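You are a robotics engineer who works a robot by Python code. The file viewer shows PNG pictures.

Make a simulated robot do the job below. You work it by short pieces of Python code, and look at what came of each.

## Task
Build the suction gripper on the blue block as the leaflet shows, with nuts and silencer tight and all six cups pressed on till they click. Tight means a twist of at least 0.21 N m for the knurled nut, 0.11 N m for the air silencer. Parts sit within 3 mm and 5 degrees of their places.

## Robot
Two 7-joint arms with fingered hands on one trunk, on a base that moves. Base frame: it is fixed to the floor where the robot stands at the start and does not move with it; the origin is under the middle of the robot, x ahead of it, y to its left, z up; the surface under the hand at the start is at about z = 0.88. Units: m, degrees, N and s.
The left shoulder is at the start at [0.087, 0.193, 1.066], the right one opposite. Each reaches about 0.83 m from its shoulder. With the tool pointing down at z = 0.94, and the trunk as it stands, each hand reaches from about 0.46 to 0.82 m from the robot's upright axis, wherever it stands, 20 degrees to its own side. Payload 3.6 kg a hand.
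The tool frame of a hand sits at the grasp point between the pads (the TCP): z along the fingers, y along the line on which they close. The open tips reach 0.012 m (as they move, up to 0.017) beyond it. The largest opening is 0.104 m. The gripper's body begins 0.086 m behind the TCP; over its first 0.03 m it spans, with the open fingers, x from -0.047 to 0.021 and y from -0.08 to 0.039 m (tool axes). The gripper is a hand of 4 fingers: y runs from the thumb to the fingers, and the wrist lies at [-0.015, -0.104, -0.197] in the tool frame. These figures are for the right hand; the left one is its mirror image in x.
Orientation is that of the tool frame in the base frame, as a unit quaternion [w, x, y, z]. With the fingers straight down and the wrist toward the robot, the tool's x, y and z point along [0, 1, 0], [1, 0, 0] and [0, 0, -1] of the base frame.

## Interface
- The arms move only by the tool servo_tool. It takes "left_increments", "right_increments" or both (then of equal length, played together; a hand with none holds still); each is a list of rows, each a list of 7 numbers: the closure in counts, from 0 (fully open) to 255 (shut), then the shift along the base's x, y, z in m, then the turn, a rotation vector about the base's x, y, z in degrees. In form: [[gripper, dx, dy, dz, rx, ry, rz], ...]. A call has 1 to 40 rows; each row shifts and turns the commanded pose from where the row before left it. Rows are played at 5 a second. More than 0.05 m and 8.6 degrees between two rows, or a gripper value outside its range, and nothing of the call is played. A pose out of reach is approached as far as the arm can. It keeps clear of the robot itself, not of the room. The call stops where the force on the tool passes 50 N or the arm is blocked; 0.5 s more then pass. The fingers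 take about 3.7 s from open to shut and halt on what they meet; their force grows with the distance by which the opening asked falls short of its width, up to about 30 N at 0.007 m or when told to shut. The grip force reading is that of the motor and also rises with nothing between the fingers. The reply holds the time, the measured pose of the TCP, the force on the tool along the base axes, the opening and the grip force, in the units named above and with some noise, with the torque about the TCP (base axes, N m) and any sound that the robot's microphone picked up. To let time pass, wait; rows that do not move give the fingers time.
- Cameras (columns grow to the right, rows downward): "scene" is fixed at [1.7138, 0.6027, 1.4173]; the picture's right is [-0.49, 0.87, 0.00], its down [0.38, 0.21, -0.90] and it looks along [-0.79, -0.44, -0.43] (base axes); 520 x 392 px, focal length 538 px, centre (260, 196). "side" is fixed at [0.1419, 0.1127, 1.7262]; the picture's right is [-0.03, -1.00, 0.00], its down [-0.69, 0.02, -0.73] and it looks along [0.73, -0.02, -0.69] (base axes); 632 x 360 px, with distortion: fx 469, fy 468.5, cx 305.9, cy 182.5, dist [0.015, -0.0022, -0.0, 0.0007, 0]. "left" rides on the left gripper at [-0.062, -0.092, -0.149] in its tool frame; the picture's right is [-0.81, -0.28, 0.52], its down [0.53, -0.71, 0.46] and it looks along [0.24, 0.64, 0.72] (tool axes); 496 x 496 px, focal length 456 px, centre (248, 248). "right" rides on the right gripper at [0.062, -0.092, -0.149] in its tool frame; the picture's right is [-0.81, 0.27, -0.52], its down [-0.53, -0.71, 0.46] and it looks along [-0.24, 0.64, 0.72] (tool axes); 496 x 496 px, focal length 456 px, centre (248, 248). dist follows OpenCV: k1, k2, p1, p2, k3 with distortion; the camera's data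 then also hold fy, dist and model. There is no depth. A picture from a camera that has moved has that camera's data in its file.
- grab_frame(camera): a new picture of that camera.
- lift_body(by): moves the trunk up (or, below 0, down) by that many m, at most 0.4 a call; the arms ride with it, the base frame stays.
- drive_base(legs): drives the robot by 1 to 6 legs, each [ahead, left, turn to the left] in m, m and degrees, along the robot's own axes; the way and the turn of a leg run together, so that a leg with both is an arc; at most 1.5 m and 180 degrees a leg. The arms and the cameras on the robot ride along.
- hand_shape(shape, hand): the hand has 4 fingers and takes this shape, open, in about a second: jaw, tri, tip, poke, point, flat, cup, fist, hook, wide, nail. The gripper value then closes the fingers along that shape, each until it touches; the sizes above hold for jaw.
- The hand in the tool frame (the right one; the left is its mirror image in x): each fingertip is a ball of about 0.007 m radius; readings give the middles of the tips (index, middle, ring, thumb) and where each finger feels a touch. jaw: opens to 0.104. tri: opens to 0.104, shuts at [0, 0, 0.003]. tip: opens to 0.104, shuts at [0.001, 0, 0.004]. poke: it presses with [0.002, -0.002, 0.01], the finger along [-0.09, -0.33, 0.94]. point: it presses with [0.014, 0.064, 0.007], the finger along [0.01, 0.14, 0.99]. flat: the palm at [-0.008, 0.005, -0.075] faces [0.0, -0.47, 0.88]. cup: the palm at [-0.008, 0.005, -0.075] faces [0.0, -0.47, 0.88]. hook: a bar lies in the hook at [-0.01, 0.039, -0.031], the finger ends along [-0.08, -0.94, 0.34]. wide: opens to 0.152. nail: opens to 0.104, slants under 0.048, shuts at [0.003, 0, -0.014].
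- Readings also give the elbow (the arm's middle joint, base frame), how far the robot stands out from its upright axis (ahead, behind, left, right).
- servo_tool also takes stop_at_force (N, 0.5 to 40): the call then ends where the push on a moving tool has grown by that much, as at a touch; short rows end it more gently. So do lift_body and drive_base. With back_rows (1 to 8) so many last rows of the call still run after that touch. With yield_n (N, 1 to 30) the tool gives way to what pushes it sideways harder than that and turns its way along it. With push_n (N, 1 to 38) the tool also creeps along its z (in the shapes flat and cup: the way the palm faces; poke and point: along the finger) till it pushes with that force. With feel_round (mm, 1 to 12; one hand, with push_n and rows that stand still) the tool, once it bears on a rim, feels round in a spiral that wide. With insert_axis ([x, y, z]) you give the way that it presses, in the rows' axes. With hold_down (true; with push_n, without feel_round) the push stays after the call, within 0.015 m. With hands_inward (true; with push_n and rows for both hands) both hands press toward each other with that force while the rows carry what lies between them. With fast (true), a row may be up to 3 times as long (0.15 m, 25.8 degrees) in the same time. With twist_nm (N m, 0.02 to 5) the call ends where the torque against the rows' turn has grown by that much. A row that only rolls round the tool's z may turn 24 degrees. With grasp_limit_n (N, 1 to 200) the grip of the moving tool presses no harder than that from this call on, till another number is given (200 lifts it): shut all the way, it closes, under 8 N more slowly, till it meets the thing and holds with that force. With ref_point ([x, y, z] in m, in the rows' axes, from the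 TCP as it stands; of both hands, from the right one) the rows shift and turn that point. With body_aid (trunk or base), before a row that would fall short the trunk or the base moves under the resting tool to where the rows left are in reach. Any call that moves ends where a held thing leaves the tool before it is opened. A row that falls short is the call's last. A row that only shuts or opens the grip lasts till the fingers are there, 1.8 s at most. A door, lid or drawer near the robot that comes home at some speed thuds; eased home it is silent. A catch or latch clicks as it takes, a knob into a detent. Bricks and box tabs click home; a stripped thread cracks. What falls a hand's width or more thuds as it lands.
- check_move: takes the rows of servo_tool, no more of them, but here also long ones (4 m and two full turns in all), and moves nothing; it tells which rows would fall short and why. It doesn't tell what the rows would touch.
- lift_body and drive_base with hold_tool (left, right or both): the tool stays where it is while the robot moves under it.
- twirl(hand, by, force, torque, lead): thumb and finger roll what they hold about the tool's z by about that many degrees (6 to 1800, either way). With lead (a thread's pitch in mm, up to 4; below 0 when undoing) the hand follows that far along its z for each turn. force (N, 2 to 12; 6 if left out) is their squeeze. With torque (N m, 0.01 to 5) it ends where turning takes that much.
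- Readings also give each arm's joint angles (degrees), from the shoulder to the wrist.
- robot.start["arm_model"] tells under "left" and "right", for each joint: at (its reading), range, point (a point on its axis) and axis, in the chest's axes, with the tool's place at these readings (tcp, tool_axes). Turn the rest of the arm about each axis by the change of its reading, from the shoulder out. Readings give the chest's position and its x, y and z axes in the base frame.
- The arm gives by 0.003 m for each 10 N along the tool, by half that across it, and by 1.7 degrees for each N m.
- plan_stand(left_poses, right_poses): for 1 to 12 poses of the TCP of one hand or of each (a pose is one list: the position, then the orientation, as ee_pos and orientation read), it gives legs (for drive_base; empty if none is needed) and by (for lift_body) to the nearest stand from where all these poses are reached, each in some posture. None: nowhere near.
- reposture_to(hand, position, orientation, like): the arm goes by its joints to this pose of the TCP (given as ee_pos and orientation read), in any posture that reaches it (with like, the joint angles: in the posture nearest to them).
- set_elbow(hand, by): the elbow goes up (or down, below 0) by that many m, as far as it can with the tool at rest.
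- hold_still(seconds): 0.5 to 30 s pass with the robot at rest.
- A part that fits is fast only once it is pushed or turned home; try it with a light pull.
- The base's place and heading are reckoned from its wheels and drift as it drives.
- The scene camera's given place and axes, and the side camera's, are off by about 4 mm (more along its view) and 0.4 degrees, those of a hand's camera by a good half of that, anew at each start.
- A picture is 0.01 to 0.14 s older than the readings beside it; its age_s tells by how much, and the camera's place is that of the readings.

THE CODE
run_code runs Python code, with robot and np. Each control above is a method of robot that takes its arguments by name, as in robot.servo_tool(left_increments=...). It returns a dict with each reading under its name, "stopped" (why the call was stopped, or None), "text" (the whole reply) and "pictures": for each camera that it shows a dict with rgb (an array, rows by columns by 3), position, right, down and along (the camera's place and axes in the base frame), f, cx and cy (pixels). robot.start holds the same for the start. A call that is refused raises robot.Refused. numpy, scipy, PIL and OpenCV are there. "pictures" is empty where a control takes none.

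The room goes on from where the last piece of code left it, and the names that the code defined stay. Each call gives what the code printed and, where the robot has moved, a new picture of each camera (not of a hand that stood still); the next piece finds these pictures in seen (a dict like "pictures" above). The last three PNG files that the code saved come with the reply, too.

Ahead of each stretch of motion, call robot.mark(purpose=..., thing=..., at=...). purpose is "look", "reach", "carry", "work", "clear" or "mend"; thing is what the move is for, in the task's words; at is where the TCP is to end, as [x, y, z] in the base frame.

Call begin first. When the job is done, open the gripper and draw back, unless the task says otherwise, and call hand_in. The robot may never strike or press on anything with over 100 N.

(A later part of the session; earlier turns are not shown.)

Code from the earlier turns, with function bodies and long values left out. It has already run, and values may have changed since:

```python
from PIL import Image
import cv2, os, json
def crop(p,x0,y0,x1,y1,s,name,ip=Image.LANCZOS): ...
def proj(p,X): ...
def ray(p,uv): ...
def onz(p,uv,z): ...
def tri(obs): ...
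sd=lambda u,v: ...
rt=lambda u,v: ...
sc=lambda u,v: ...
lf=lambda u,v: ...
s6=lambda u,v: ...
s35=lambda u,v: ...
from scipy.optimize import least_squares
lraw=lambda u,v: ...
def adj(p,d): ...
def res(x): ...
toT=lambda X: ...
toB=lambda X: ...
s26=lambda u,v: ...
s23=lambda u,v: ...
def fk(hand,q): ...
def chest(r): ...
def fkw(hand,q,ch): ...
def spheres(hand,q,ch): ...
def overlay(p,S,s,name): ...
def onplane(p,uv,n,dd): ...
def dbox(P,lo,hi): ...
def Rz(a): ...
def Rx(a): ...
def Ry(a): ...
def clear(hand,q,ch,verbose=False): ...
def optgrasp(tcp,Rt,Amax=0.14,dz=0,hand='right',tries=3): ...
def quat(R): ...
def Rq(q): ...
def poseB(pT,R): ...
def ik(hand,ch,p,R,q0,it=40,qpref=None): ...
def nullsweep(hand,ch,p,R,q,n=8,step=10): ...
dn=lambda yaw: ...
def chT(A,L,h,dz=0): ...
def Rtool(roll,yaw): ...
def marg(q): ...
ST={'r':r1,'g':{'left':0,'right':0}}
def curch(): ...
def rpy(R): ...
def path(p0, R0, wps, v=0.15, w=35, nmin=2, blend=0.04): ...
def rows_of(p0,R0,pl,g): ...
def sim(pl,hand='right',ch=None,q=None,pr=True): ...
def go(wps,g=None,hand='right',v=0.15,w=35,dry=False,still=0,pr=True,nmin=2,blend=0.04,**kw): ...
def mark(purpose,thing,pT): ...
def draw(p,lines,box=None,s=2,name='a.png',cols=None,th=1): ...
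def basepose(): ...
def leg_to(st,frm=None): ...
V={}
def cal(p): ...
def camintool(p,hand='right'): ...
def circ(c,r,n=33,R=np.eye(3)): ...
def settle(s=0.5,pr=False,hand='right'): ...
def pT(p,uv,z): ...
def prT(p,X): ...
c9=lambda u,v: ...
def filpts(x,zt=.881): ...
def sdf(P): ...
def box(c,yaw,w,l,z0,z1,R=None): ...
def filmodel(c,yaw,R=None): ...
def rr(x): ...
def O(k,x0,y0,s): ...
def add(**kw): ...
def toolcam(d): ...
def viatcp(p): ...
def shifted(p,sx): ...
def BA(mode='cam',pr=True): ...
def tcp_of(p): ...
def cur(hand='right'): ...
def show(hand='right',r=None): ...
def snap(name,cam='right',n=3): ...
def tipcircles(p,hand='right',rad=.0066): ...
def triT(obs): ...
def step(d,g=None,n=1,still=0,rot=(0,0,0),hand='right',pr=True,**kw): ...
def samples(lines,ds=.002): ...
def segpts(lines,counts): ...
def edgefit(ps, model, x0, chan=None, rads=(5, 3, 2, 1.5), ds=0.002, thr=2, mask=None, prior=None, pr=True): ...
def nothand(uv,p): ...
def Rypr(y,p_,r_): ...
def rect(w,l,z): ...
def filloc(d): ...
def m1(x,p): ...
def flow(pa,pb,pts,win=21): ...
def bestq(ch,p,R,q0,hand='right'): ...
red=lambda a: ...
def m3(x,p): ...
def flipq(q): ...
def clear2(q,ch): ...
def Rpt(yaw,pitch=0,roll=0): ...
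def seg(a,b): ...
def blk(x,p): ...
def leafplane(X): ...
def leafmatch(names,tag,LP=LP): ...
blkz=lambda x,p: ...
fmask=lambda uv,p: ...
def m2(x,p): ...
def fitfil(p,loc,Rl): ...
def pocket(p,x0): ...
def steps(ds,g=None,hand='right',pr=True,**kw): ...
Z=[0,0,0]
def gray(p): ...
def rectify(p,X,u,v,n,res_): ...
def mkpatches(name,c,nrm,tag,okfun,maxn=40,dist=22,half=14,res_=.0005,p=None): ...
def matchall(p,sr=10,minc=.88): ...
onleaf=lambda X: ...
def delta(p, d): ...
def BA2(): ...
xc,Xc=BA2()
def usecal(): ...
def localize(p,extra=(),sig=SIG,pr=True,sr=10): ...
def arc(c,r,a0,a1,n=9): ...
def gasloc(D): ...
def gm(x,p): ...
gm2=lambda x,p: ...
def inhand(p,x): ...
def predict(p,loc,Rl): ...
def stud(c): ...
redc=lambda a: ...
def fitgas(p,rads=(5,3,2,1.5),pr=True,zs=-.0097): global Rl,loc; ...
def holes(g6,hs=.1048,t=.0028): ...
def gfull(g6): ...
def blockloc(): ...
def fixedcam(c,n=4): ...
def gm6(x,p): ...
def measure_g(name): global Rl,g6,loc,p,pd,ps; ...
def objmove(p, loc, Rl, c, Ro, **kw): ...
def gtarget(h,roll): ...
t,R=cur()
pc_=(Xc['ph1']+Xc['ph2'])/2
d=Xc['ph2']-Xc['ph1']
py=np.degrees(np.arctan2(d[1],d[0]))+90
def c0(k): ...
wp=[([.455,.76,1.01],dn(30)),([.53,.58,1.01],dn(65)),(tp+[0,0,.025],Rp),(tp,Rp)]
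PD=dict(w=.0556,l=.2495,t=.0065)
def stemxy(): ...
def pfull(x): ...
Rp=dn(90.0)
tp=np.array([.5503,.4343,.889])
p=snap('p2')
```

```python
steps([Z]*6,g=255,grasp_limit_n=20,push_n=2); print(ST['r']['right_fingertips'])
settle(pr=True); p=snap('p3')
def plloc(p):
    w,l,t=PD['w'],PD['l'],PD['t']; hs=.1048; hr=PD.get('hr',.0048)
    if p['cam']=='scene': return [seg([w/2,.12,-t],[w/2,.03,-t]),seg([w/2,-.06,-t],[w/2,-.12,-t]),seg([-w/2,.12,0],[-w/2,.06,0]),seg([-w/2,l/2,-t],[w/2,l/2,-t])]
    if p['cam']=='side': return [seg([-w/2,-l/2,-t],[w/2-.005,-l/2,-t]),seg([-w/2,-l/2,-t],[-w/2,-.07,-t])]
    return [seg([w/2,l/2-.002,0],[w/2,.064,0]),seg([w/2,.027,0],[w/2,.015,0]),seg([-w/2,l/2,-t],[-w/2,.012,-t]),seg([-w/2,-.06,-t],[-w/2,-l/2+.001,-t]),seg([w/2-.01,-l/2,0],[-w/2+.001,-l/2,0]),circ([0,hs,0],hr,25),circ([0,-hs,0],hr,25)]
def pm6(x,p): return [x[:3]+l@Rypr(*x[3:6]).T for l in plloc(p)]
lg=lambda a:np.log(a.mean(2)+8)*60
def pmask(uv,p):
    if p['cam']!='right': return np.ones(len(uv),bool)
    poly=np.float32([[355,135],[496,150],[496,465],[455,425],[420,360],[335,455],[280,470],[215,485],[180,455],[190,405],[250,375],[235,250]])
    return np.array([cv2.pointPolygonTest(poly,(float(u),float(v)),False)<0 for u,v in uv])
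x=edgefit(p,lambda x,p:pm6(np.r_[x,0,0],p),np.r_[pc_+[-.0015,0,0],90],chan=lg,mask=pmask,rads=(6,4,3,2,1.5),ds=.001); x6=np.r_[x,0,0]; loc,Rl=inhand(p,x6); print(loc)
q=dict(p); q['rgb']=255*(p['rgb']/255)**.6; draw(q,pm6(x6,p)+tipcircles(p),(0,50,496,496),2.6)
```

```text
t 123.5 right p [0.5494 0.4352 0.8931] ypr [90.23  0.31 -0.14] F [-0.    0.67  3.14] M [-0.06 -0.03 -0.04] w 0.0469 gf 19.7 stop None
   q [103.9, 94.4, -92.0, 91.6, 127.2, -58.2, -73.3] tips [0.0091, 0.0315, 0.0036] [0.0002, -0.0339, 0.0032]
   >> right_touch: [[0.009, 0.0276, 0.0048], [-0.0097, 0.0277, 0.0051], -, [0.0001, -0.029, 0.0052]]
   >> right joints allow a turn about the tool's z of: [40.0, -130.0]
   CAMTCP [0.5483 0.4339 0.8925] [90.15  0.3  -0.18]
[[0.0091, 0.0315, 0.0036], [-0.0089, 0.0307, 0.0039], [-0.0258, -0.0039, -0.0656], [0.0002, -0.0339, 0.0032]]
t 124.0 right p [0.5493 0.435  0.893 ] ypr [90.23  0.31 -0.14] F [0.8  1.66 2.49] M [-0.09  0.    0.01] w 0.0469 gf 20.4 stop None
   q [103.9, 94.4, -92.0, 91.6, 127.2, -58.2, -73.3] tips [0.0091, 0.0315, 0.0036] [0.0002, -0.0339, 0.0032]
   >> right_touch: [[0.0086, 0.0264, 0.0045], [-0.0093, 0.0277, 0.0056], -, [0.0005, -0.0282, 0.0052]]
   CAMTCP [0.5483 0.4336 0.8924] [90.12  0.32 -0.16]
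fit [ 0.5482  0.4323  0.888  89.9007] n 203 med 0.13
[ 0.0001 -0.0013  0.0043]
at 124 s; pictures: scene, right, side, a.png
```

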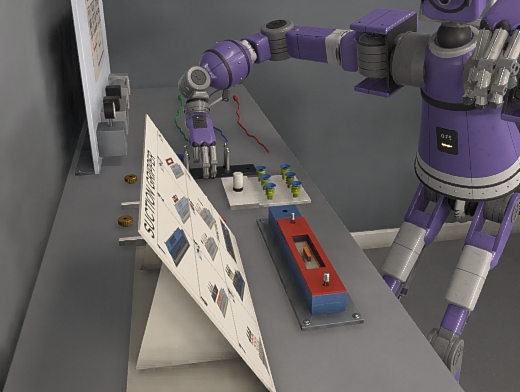

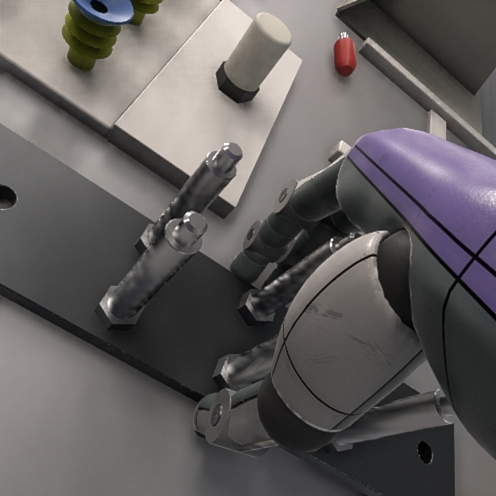

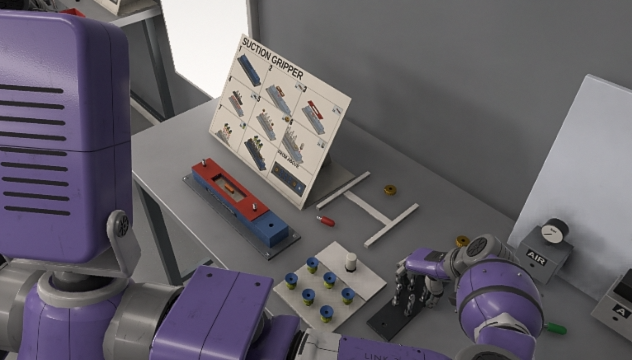

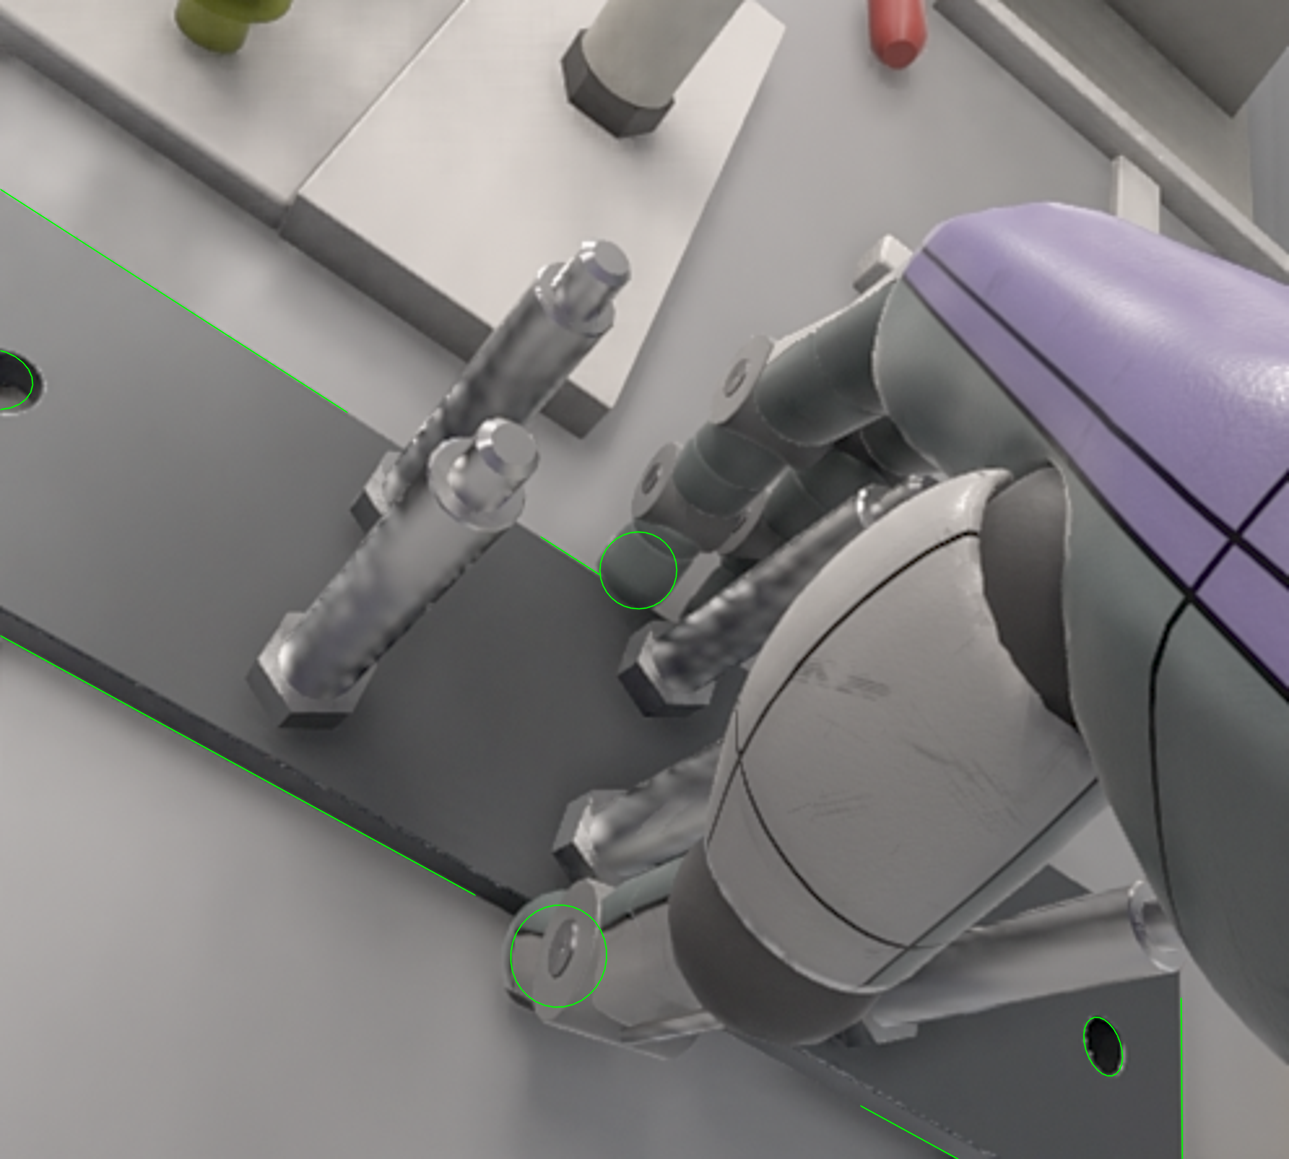

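```python
mark('carry','stem plate',[.43,.921,.939])
steps([[0,0,.003],[0,0,.006],[0,0,.006],Z,Z])
pa=snap('p4'); settle(2,pr=True); pb=snap('p5')
pp=[(232,152),(194,222),(100,312),(243,308),(425,452)]
print(flow(V['p3'],pa,pp).round(2).tolist(),flow(pa,pb,pp).round(2).tolist())
def tiles(items,s=10,half=25,name='a.png',gam=.6):
    im=Image.new('RGB',(len(items)*2*half*s,2*half*s))
    for i,(q,c) in enumerate(items):
        a=Image.fromarray(np.clip(255*(q['rgb']/255)**gam,0,255).astype(np.uint8)); im.paste(a.crop((c[0]-half,c[1]-half,c[0]+half,c[1]+half)).resize((2*half*s,2*half*s),Image.BICUBIC),(2*half*s*i,0))
    im.save(name)
tiles([(pb,(20,197)),(pb,(425,452)),(pb,(232,155)),(pb,(192,225))],half=20)
```

```text
t 125.3 right p [0.5488 0.4351 0.9067] ypr [90.23  0.1  -0.05] F [-0.   -0.09 -3.69] M [-0.02  0.03 -0.01] w 0.0388 gf 19.9 stop None
   q [104.6, 95.1, -90.2, 92.3, 126.5, -60.2, -71.8] tips [0.0078, 0.0266, 0.0039] [-0.0001, -0.0291, 0.003]
   >> right_touch: [[0.0121, 0.0265, 0.0114], [-0.0061, 0.0278, 0.0129], -, [-0.0006, -0.0255, 0.0042]]
   >> right joints allow a turn about the tool's z of: [200.0, -130.0]
   CAMTCP [0.55   0.4333 0.9059] [90.22  0.09 -0.08]
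t 127.3 right p [0.5488 0.435  0.9068] ypr [90.23  0.    0.  ] F [-0.09  0.01 -3.59] M [-0.02 -0.01  0.04] w 0.0378 gf 19.8 stop None
   q [104.6, 95.1, -90.2, 92.2, 126.5, -60.2, -71.8] tips [0.0078, 0.0266, 0.0039] [-0.0001, -0.0291, 0.003]
   >> right_touch: [[0.012, 0.0267, 0.0109], [-0.0071, 0.0272, 0.0132], -, [-0.0009, -0.0252, 0.0034]]
   CAMTCP [0.5501 0.4333 0.906 ] [90.22  0.08 -0.09]
[[0.07999999821186066, 8.949999809265137], [-12.270000457763672, 22.290000915527344], [-0.49000000953674316, 3.7699999809265137], [-6.570000171661377, 3.700000047683716], [-16.110000610351562, -2.7300000190734863]] [[-1.309999942779541, -0.3499999940395355], [-1.690000057220459, -0.550000011920929], [-0.05999999865889549, -0.009999999776482582], [0.49000000953674316, -0.03999999910593033], [1.8200000524520874, 0.9300000071525574]]
at 127 s; pictures: scene, right, side, a.png
```

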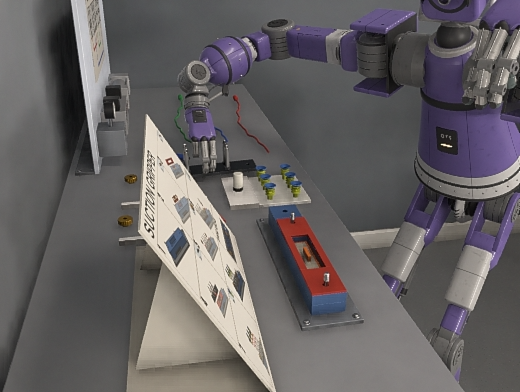

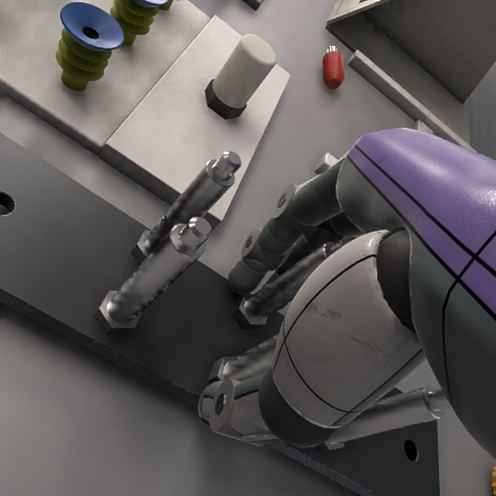

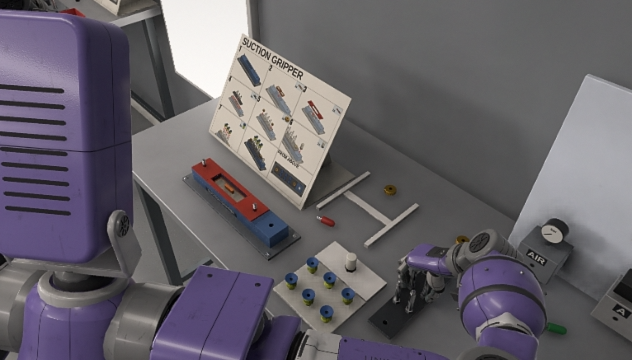

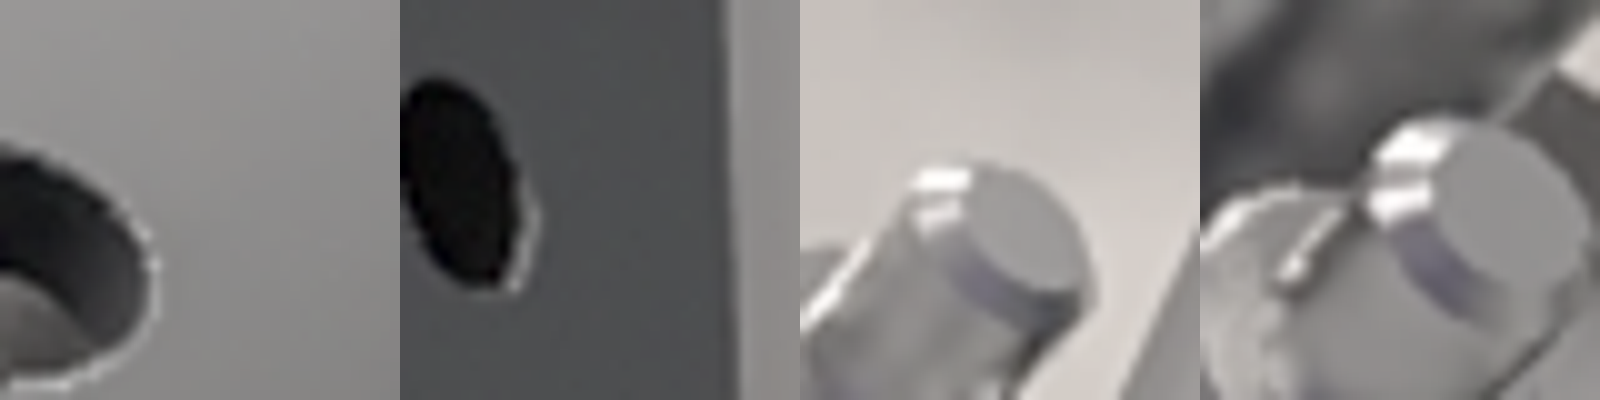

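```python
mark('mend','stem plate',[.549,.433,.929])
steps([[0,0,-.002]]*6,stop_at_force=3.5)
steps([Z]*2,g=105,pr=False)
t,R=cur(); go([(np.r_[t[:2],.929],Rp)],v=.05,still=2); print(ST['r']['right_fingertips'])
p=snap('p6')
PD['t']=.006
def plloc(p):
    w,l,t=PD['w'],PD['l'],PD['t']; hs=.1048; hr=PD.get('hr',.0048)
    if p['cam']=='scene': return [seg([w/2,.12,-t],[w/2,.03,-t]),seg([w/2,-.06,-t],[w/2,-.12,-t]),seg([-w/2,.12,0],[-w/2,.06,0]),seg([-w/2,l/2,-t],[w/2,l/2,-t])]
    if p['cam']=='side': return [seg([-w/2,-l/2,-t],[w/2-.005,-l/2,-t]),seg([-w/2,-l/2,-t],[-w/2,-.07,-t])]
    return [seg([w/2,l/2-.002,0],[w/2,.064,0]),seg([w/2,.027,0],[w/2,.015,0]),seg([-w/2,l/2,-t],[-w/2,-l/2+.001,-t]),seg([w/2-.01,-l/2,0],[-w/2+.001,-l/2,0]),circ([0,-hs,0],hr,25)]+[circ([a,.0505,PD.get('sh',.062)],.0028,21) for a in(.016,-.016)]
x=edgefit(p,lambda x,p:pm6(np.r_[x,0,0],p),[.548,.433,.8875,90],chan=lg,mask=pmask,rads=(6,4,3,2,1.5),ds=.001); x6=np.r_[x,0,0]; loc,Rl=inhand(p,x6); print(loc)
q=dict(p); q['rgb']=255*(p['rgb']/255)**.6; draw(q,pm6(x6,p)+tipcircles(p),(0,120,496,496),3)
```

```text
t 128.9 right p [0.5494 0.4343 0.9043] ypr [90.07 -0.09 -0.21] F [ 0.93 -1.07  2.5 ] M [ 0.15 -0.06 -0.05] w 0.0301 gf 19.9 stop stopped in row 6 (right hand): the force on the tool changed by as much as was asked; the commanded pose now lies on the row's line, as far along as the tool got
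   q [104.0, 94.9, -90.4, 92.0, 127.1, -59.5, -72.5] tips [0.0083, 0.0137, 0.0028] [0.003, -0.0215, 0.0021]
   >> right_touch: [[0.0028, 0.0193, -0.004], [-0.007, 0.0259, 0.0107], -, [0.0003, -0.0183, 0.0024]]
   >> right joints allow a turn about the tool's z of: [200.0, -130.0]
   >> stopped in row 6 (right hand): the force on the tool changed by as much as was asked; the commanded pose now lies on the row's line, as far along as the tool got
   CAMTCP [0.5498 0.433  0.9036] [90.1  -0.14 -0.23]
t 132.9 right p [0.5484 0.4352 0.9259] ypr [89.97  0.1   0.21] F [0.37 0.25 0.03] M [ 0.02 -0.02  0.03] w 0.0606 gf 0.0 stop None
   q [105.1, 95.7, -87.2, 92.8, 125.6, -63.3, -69.2] tips [0.0094, 0.0385, 0.0037] [0.0005, -0.0389, 0.0027]
   >> right joints allow a turn about the tool's z of: [200.0, -130.0]
   CAMTCP [0.5484 0.4334 0.9262] [90.09  0.06  0.23]
[[0.0094, 0.0385, 0.0037], [-0.009, 0.0381, 0.0051], [-0.0254, -0.007, -0.0561], [0.0005, -0.0389, 0.0027]]
fit [ 0.5463  0.4375  0.8885 93.9706] n 197 med 0.12
[0.0019 0.0041 0.0376]
at 133 s; pictures: scene, right, side, a.png
```

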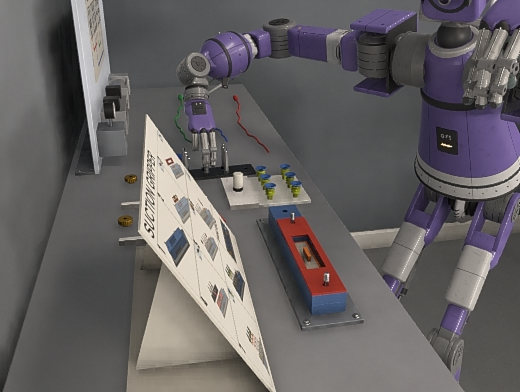

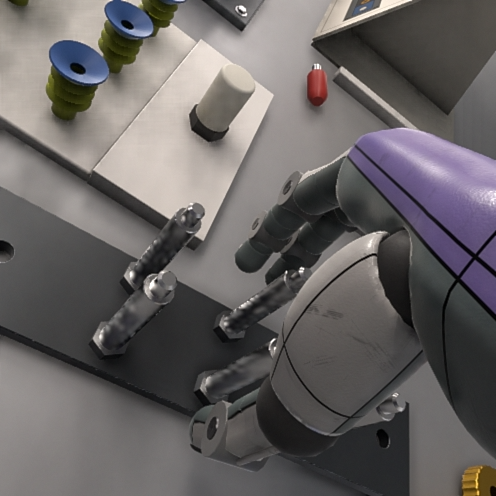

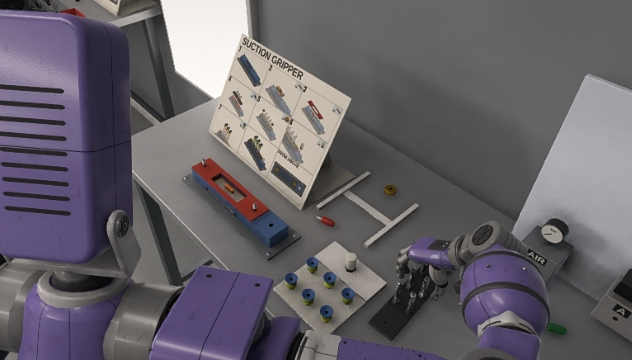

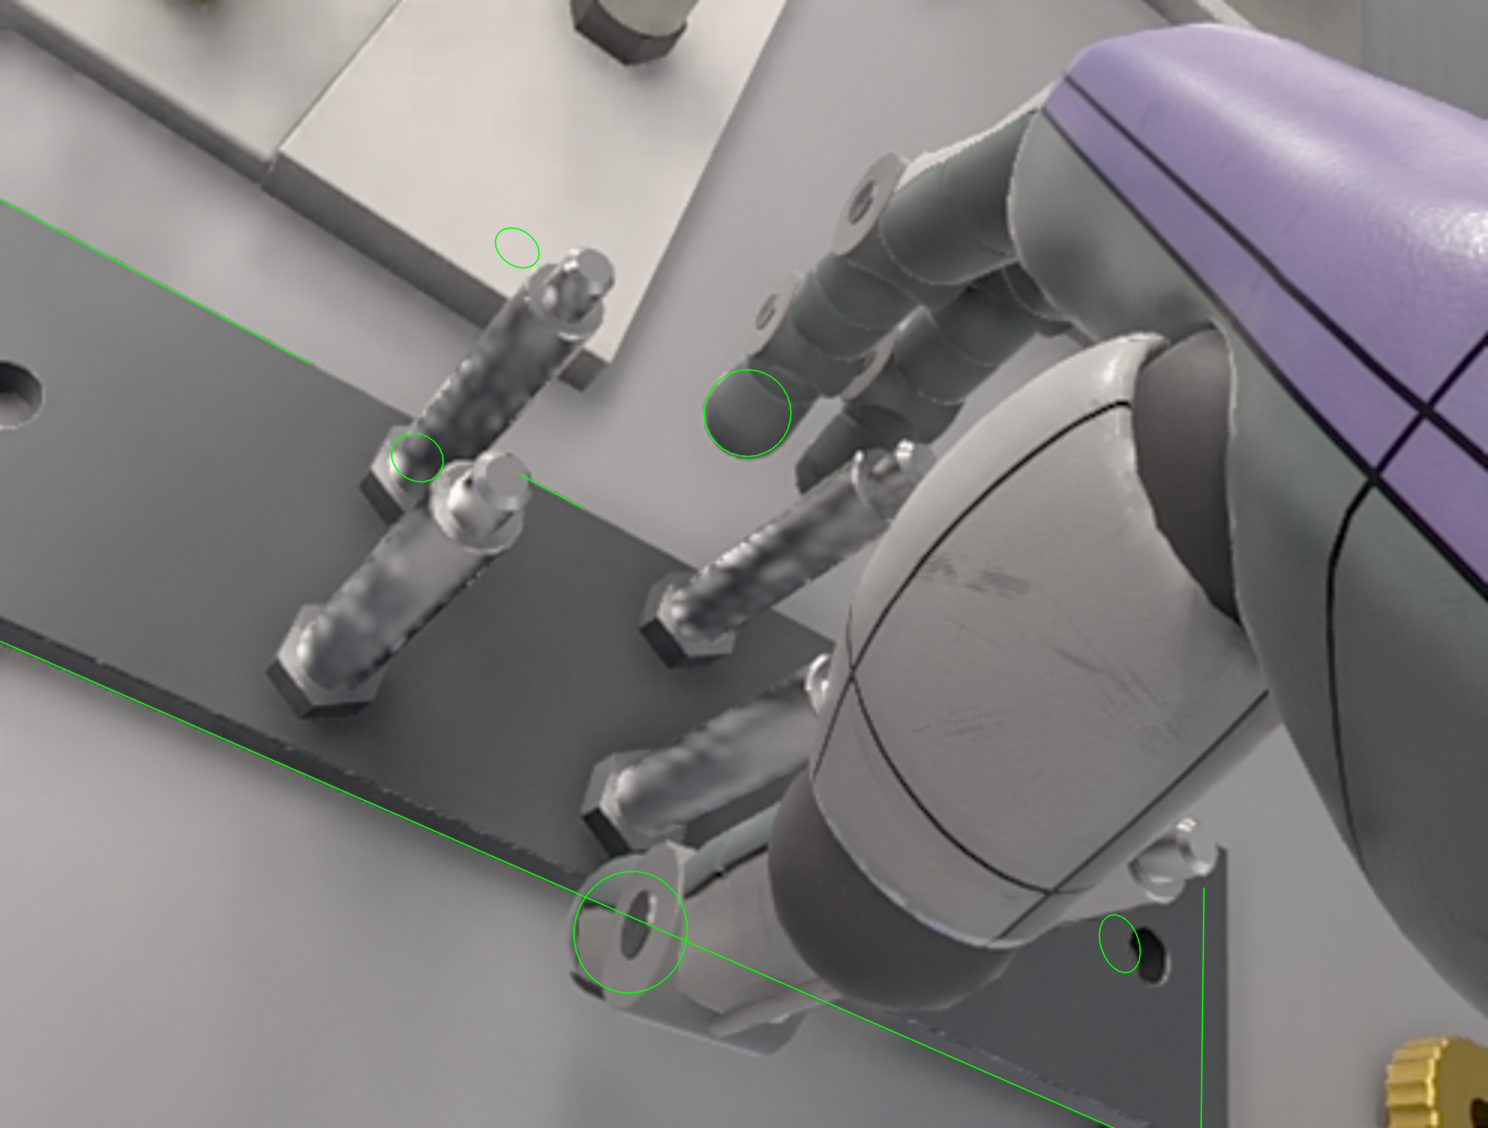

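```python
o=O('p6',0,120,3)
U=np.array([o(1150,955)[1],o(594,268)[1],o(506,478)[1],o(2,396)[1],o(1226,848)[1]])
def pp_(x): return x[:3]+np.array([[0,-.1048,0],[x[4],x[5],x[6]],[-x[4],x[5],x[6]],[0,.1048,0],[.0278,-.12475,0]])@Rz(x[3]).T
s=least_squares(lambda x:(prT(p,pp_(x))-U).ravel(),[.554,.437,.888,94,.016,.05,.062],x_scale='jac'); print(s.x,s.fun.round(1))
x=edgefit(p,lambda x,p:pm6(np.r_[x,0,0],p)[:5],s.x[:4],chan=lg,mask=pmask,rads=(2,1.5),ds=.001); x6=np.r_[x,0,0]
Rp=dn(x[3]); tp=np.r_[x[:2],.927]+Rp@[0,.0015,0]; print(tp)
assert abs(x[0]-s.x[0])<.0015
go([(tp,Rp)],g=112,v=.03,w=10,still=3); print(ST['r']['right_fingertips'])
p=snap('p7'); x=edgefit(p,lambda x,p:pm6(np.r_[x,0,0],p),x,chan=lg,mask=pmask,rads=(5,3,2,1.5),ds=.001); x6=np.r_[x,0,0]; loc,Rl=inhand(p,x6); print(loc)
q=dict(p); q['rgb']=255*(p['rgb']/255)**.6; draw(q,pm6(x6,p)+tipcircles(p),(0,120,496,496),2.6)
```

```text
[ 0.5542  0.4391  0.887  94.057   0.0159  0.0496  0.0663] [-0.8 -0.3 -0.1 -0.   0.1  0.  -0.   0.1  0.9  0.2]
fit [ 0.5523  0.4379  0.8886 93.9828] n 241 med 0.12
[0.5522 0.4394 0.927 ]
Traceback (most recent call last):
  File "code72", line 8, in <module>
    assert abs(x[0]-s.x[0])<.0015
           ^^^^^^^^^^^^^^^^^^^^^^
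AssertionError
at 133 s; pictures: none, as the robot has not moved
```

```python
def pmfree(x,p):
    ls=plloc(p)[:5]+[circ([0,.1048,0],.0048,25)]+[circ([a,x[5],x[6]],.0029,21) for a in(x[4],-x[4])]
    return [x[:3]+l@Rz(x[3]).T for l in ls]
x=edgefit(p,pmfree,s.x,chan=lg,mask=pmask,rads=(2,1.5,1.2),ds=.001)
q=dict(p); q['rgb']=255*(p['rgb']/255)**.6; draw(q,pmfree(x,p),(0,180,430,496),3.2,'b.png')
PD['sh']=x[6]; PD['sx']=x[4]; PD['sy']=x[5]
Rp=dn(x[3]); tp=np.r_[x[:2],.927]+Rp@[0,.0015,0]; print(tp)
go([(tp,Rp)],g=112,v=.03,w=10,still=3); print(ST['r']['right_fingertips'])
p=snap('p7'); x=edgefit(p,pmfree,x,chan=lg,mask=pmask,rads=(4,3,2,1.5),ds=.001); x6=np.r_[x[:4],0,0]; loc,Rl=inhand(p,x6); print(loc)
q=dict(p); q['rgb']=255*(p['rgb']/255)**.6; draw(q,pmfree(x,p)+tipcircles(p),(0,180,430,496),3.2)
```

```text
fit [ 0.5523  0.4379  0.8886 93.9822  0.0158  0.0474  0.0657] n 269 med 0.08
[0.5522 0.4394 0.927 ]
t 134.4 right p [0.553  0.441  0.9283] ypr [93.82  0.19  0.17] F [ 0.09 -0.2  -0.47] M [0.03 0.   0.  ] w 0.0575 gf 0.1 stop None
   q [105.2, 93.4, -86.6, 90.4, 126.2, -66.1, -72.2] tips [0.0091, 0.0372, 0.0039] [-0.0003, -0.0374, 0.0028]
   >> right joints allow a turn about the tool's z of: [200.0, -120.0]
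   CAMTCP [0.5536 0.44   0.9273] [93.82  0.18  0.16]
[[0.0091, 0.0372, 0.0039], [-0.0091, 0.0361, 0.0039], [-0.0248, -0.007, -0.055], [-0.0003, -0.0374, 0.0028]]
fit [ 0.5542  0.4384  0.8886 93.8909  0.0153  0.049   0.0659] n 243 med 0.12
[-0.0006 -0.0014  0.0388]
at 134 s; pictures: scene, right, side, b.png, a.png
```

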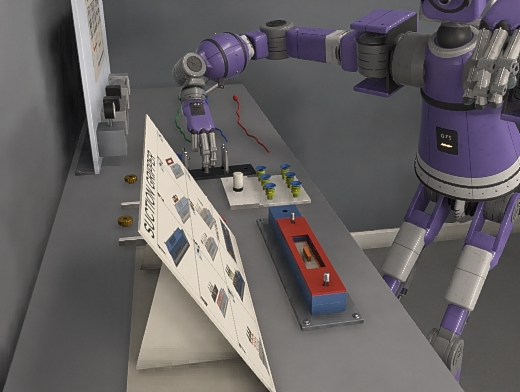

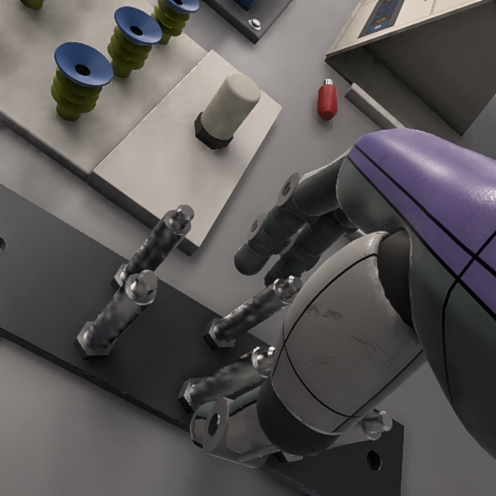

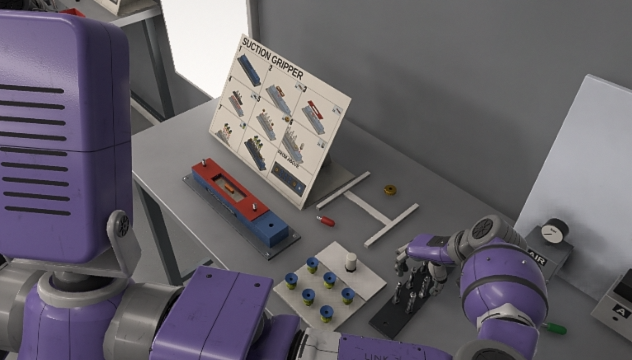

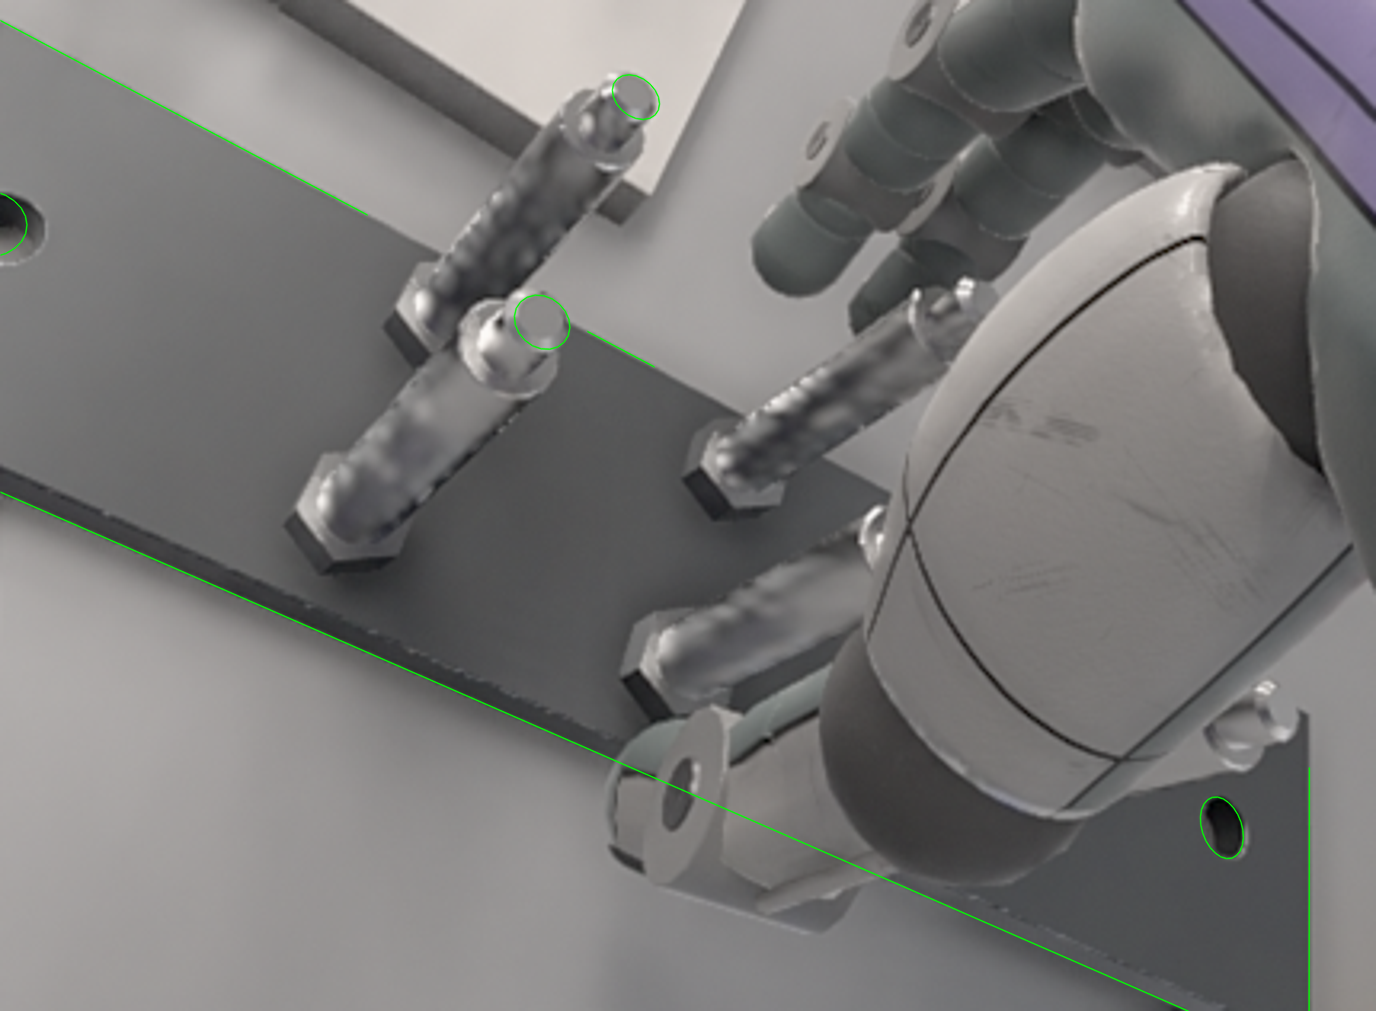

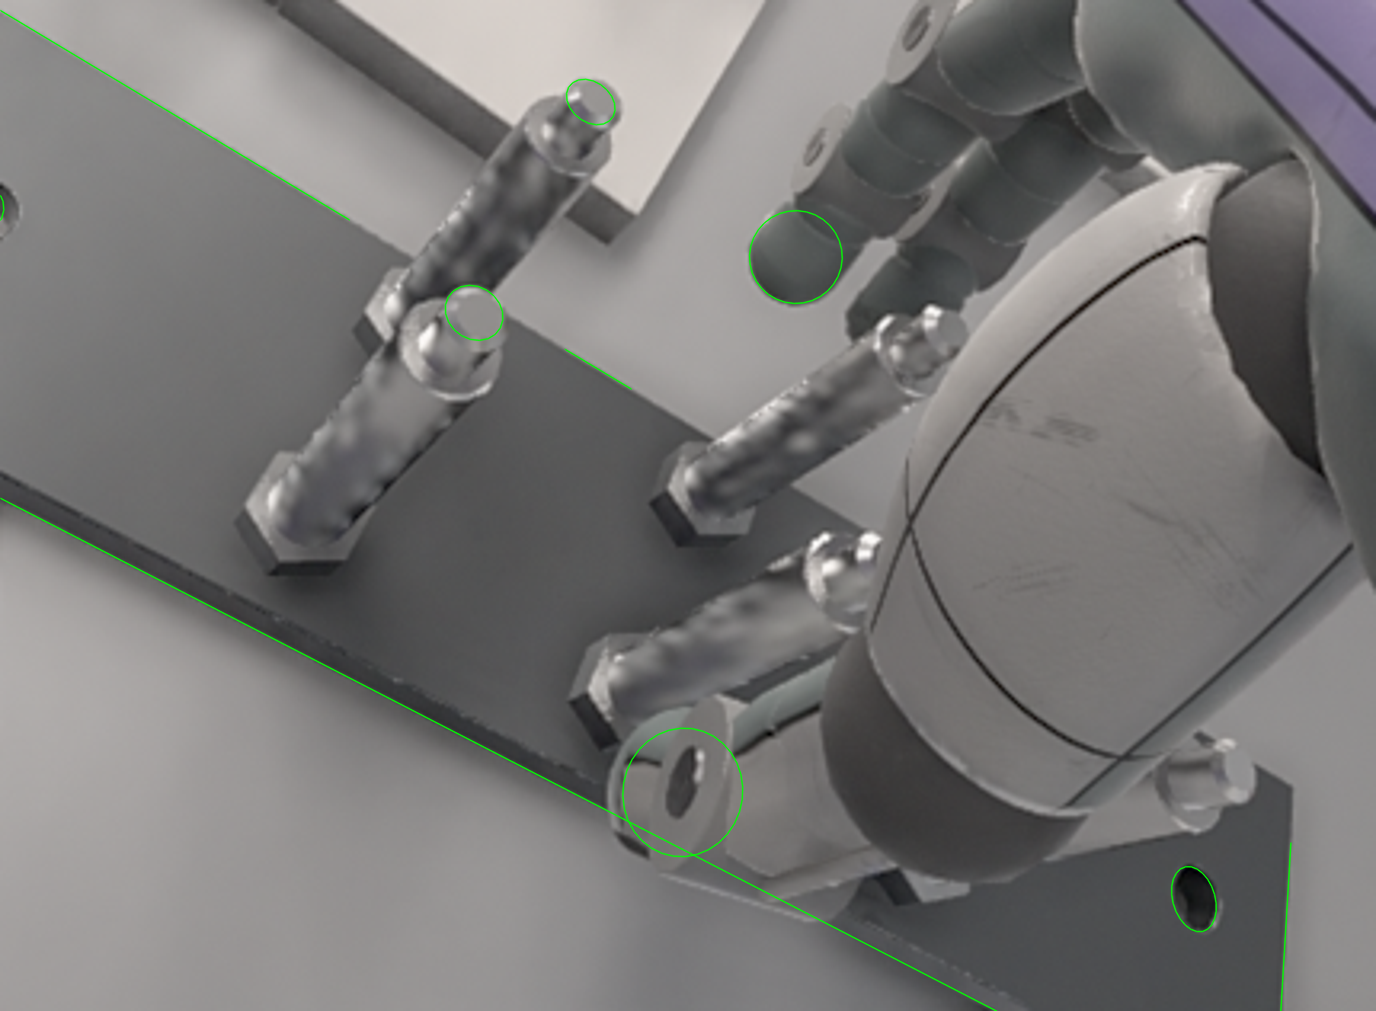

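```python
steps([[.001,0,0]]+[Z]*6,g=255,grasp_limit_n=12); print(ST['r']['right_fingertips'])
pa=snap('p8')
tch=ST['r'].get('right_touch')
if tch and tch[0] and tch[1] and tch[3] and ST['r']['right_width']>.028:
    mark('carry','stem plate',[.43,.921,.974])
    steps([[0,0,.003],[0,0,.005],[0,0,.005],Z,Z]); print(ST['r']['right_fingertips'])
    pb=snap('p9'); settle(2,pr=True); pc=snap('p10')
    pp=[(185,212),(148,277),(76,343),(206,337),(374,461)]
    print(flow(pa,pb,pp).round(1).astype(float).round(1).tolist(),flow(pb,pc,pp).astype(float).round(1).tolist())
    q=dict(pc); q['rgb']=255*(pc['rgb']/255)**.6; draw(q,[],(0,180,430,496),3.2)
```

```text
t 136.3 right p [0.5542 0.4403 0.9276] ypr [93.82  0.19  0.17] F [ 0.17 -0.09 -0.02] M [ 0.   -0.04 -0.01] w 0.033 gf 8.2 stop None
   q [105.2, 93.2, -86.6, 90.1, 126.2, -66.2, -72.3] tips [0.0094, 0.0196, 0.0039] [0.0, -0.0272, 0.0041]
   >> right_touch: [[0.0042, 0.0169, 0.0039], [-0.0052, 0.0192, 0.0041], -, [-0.0013, -0.0223, 0.0027]]
   >> right joints allow a turn about the tool's z of: [200.0, -120.0]
   CAMTCP [0.5543 0.4406 0.9265] [93.8   0.11  0.2 ]
[[0.0094, 0.0196, 0.0039], [-0.008, 0.0232, 0.0038], [-0.0249, -0.0065, -0.0584], [0.0, -0.0272, 0.0041]]
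t 137.4 right p [0.5532 0.4401 0.9412] ypr [93.82  0.19  0.17] F [-0.02  0.06 -3.45] M [-0.01 -0.   -0.03] w 0.0295 gf 11.9 stop None
   q [106.0, 93.6, -84.9, 90.4, 125.6, -68.2, -70.9] tips [0.0081, 0.0135, 0.0032] [-0.0004, -0.0253, 0.0027]
   >> right_touch: [[0.004, 0.0165, 0.0005], [-0.0055, 0.0205, 0.0052], -, [-0.0012, -0.0192, 0.0033]]
   >> right joints allow a turn about the tool's z of: [210.0, -120.0]
   CAMTCP [0.5545 0.4398 0.9408] [93.84  0.05  0.18]
[[0.0081, 0.0135, 0.0032], [-0.0089, 0.0244, 0.0045], [-0.0237, -0.005, -0.0655], [-0.0004, -0.0253, 0.0027]]
t 139.4 right p [0.5532 0.4402 0.9416] ypr [93.82  0.19  0.17] F [-0.01 -0.23 -3.37] M [-0.01 -0.01  0.  ] w 0.0142 gf 11.5 stop None
   q [106.0, 93.6, -84.9, 90.5, 125.5, -68.1, -70.8] tips [0.0083, 0.0081, 0.0032] [0.001, -0.0097, 0.0016]
   >> right_touch: [[0.0039, 0.0049, 0.0024], [-0.0055, 0.0053, 0.0005], -, [0.0013, -0.0044, 0.0008]]
   CAMTCP [0.5545 0.4399 0.9413] [93.8   0.08  0.11]
[[5.0, -3.8], [6.7, -6.6], [-22.7, -35.8], [-0.7, -3.2], [-4.9, -0.8]] [[-10.1, -10.8], [-2.8, -11.2], [1.8, -15.0], [-5.5, -21.4], [-12.3, -42.5]]
at 139 s; pictures: scene, right, side, a.png
```

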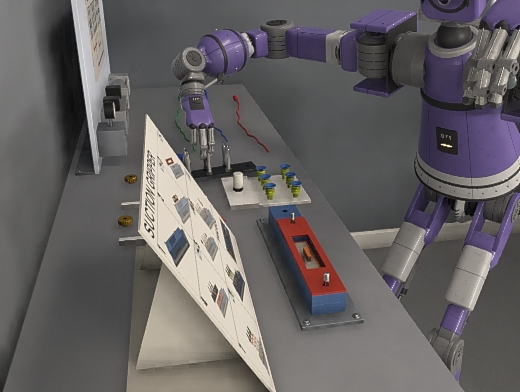

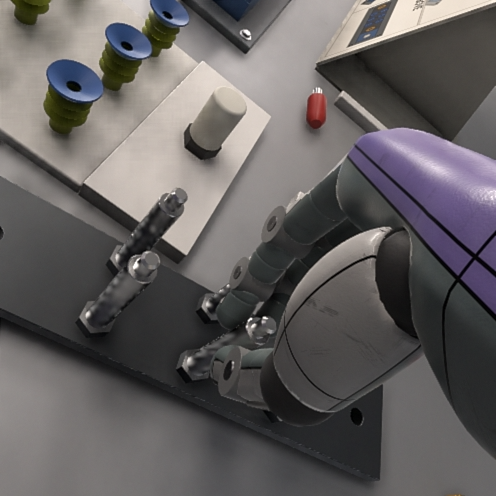

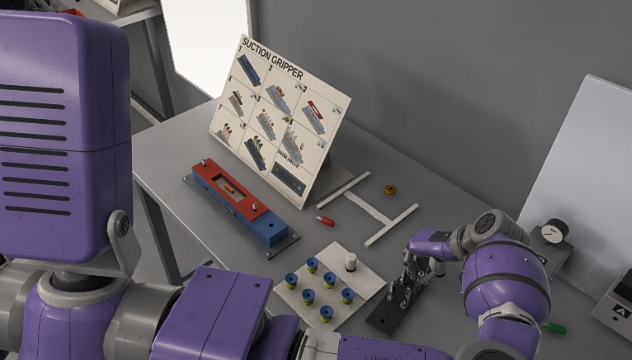

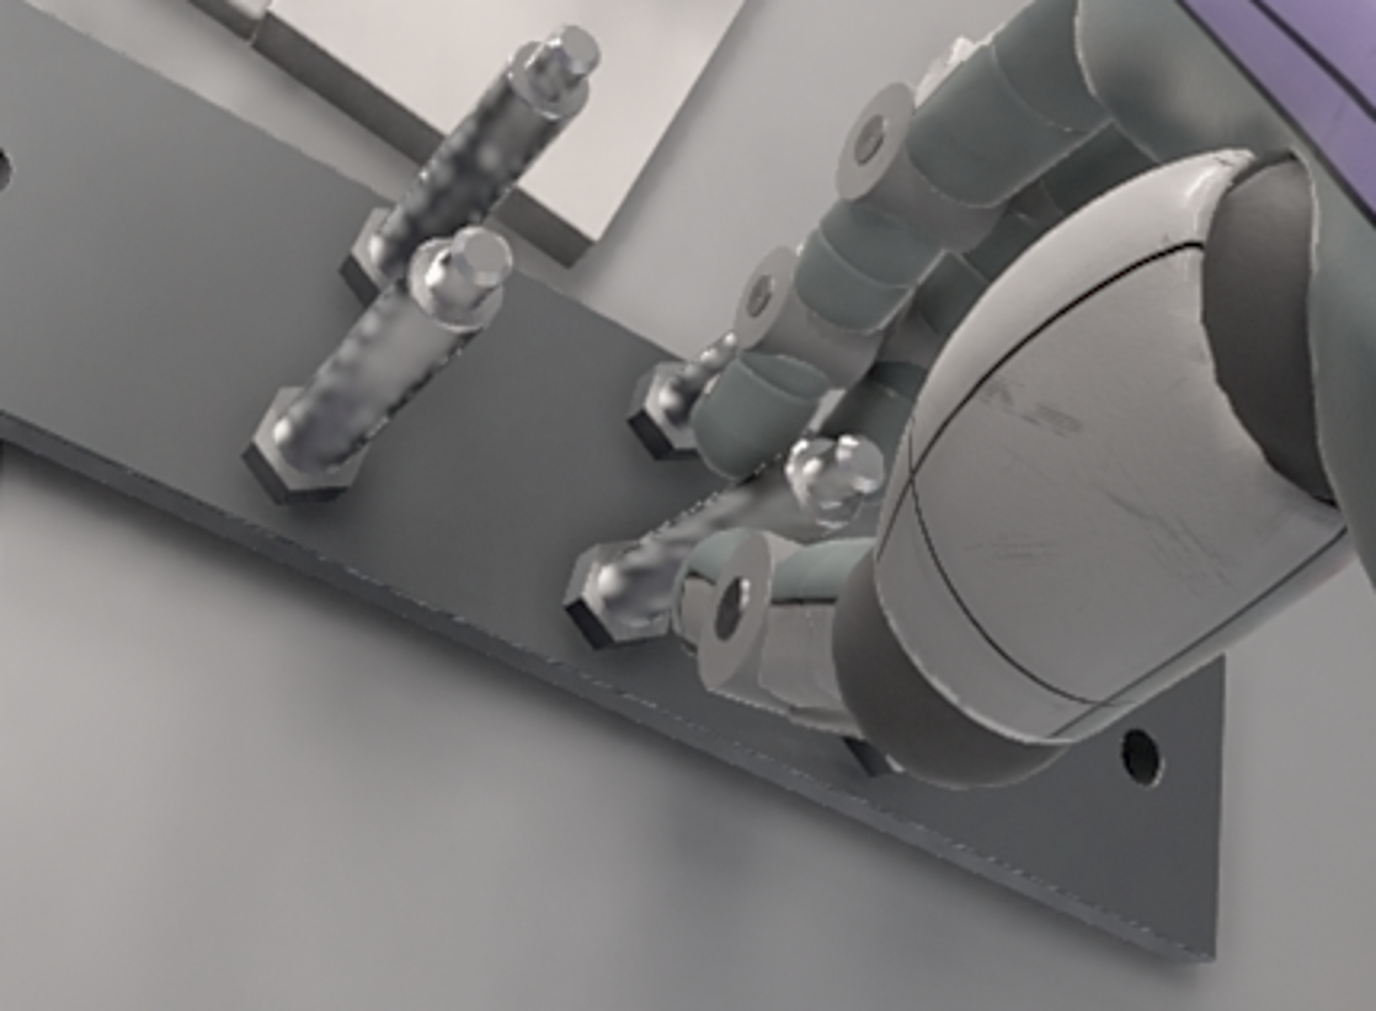

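```python
print(ST['r']['right_fingertips'])
steps([Z]*5,g=255,grasp_limit_n=8); pa=snap('p11'); settle(4,pr=True); pb=snap('p12'); print(ST['r']['right_fingertips'])
pp=[(180,194),(151,261),(77,322),(357,416),(378,479),(177,368)]
print(flow(pa,pb,pp).astype(float).round(1).tolist())
tiles([(V['p2'],(20,195)),(V['p2'],(427,451)),(V['p6'],(20,252)),(V['p6'],(384,438))],half=20,name='a.png')
tiles([(V['p2'],(234,150)),(V['p2'],(197,218)),(V['p6'],(198,210)),(V['p6'],(168,279))],half=20,name='b.png')
tiles([(pb,(180,194)),(pb,(151,261)),(pb,(357,416)),(pb,(375,476))],half=20,name='c.png')
```

```text
[[0.0083, 0.0081, 0.0032], [-0.0107, 0.0084, 0.0018], [-0.0249, -0.004, -0.0661], [0.001, -0.0097, 0.0016]]
t 140.6 right p [0.5536 0.4415 0.941 ] ypr [93.97  0.09  0.21] F [-0.17  0.29 -0.36] M [-0.03 -0.   -0.01] w 0.0086 gf 8.2 stop None
   q [106.1, 93.6, -84.8, 90.3, 125.6, -68.3, -70.8] tips [0.0096, 0.0058, 0.0029] [0.001, -0.0097, 0.0016]
   >> right_touch: [[0.0042, 0.0042, 0.0033], [-0.0055, 0.0044, 0.0021], -, [0.0008, -0.004, 0.0014]]
   >> right joints allow a turn about the tool's z of: [210.0, -120.0]
   CAMTCP [0.5539 0.4396 0.9411] [93.84  0.1   0.17]
t 144.6 right p [0.5535 0.4415 0.941 ] ypr [93.97  0.09  0.21] F [-0.45  1.22  0.8 ] M [-0.01 -0.01 -0.02] w 0.0067 gf 7.6 stop None
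   q [106.1, 93.6, -84.8, 90.4, 125.6, -68.3, -70.7] tips [0.0089, 0.0047, 0.0025] [0.0019, -0.0102, 0.0019]
   >> right_touch: [[0.0043, 0.003, 0.0032], [-0.0049, 0.0041, 0.0039], -, [0.0001, -0.0048, 0.0024]]
   CAMTCP [0.5537 0.4396 0.9411] [93.82  0.12  0.17]
[[0.0089, 0.0047, 0.0025], [-0.01, 0.0074, 0.0022], [-0.0249, -0.004, -0.0661], [0.0019, -0.0102, 0.0019]]
[[0.3, 0.8], [0.4, 0.8], [0.2, 0.9], [0.4, 0.3], [1.1, 0.7], [0.1, 1.0]]
at 145 s; pictures: scene, right, side, a.png, b.png, c.png
```

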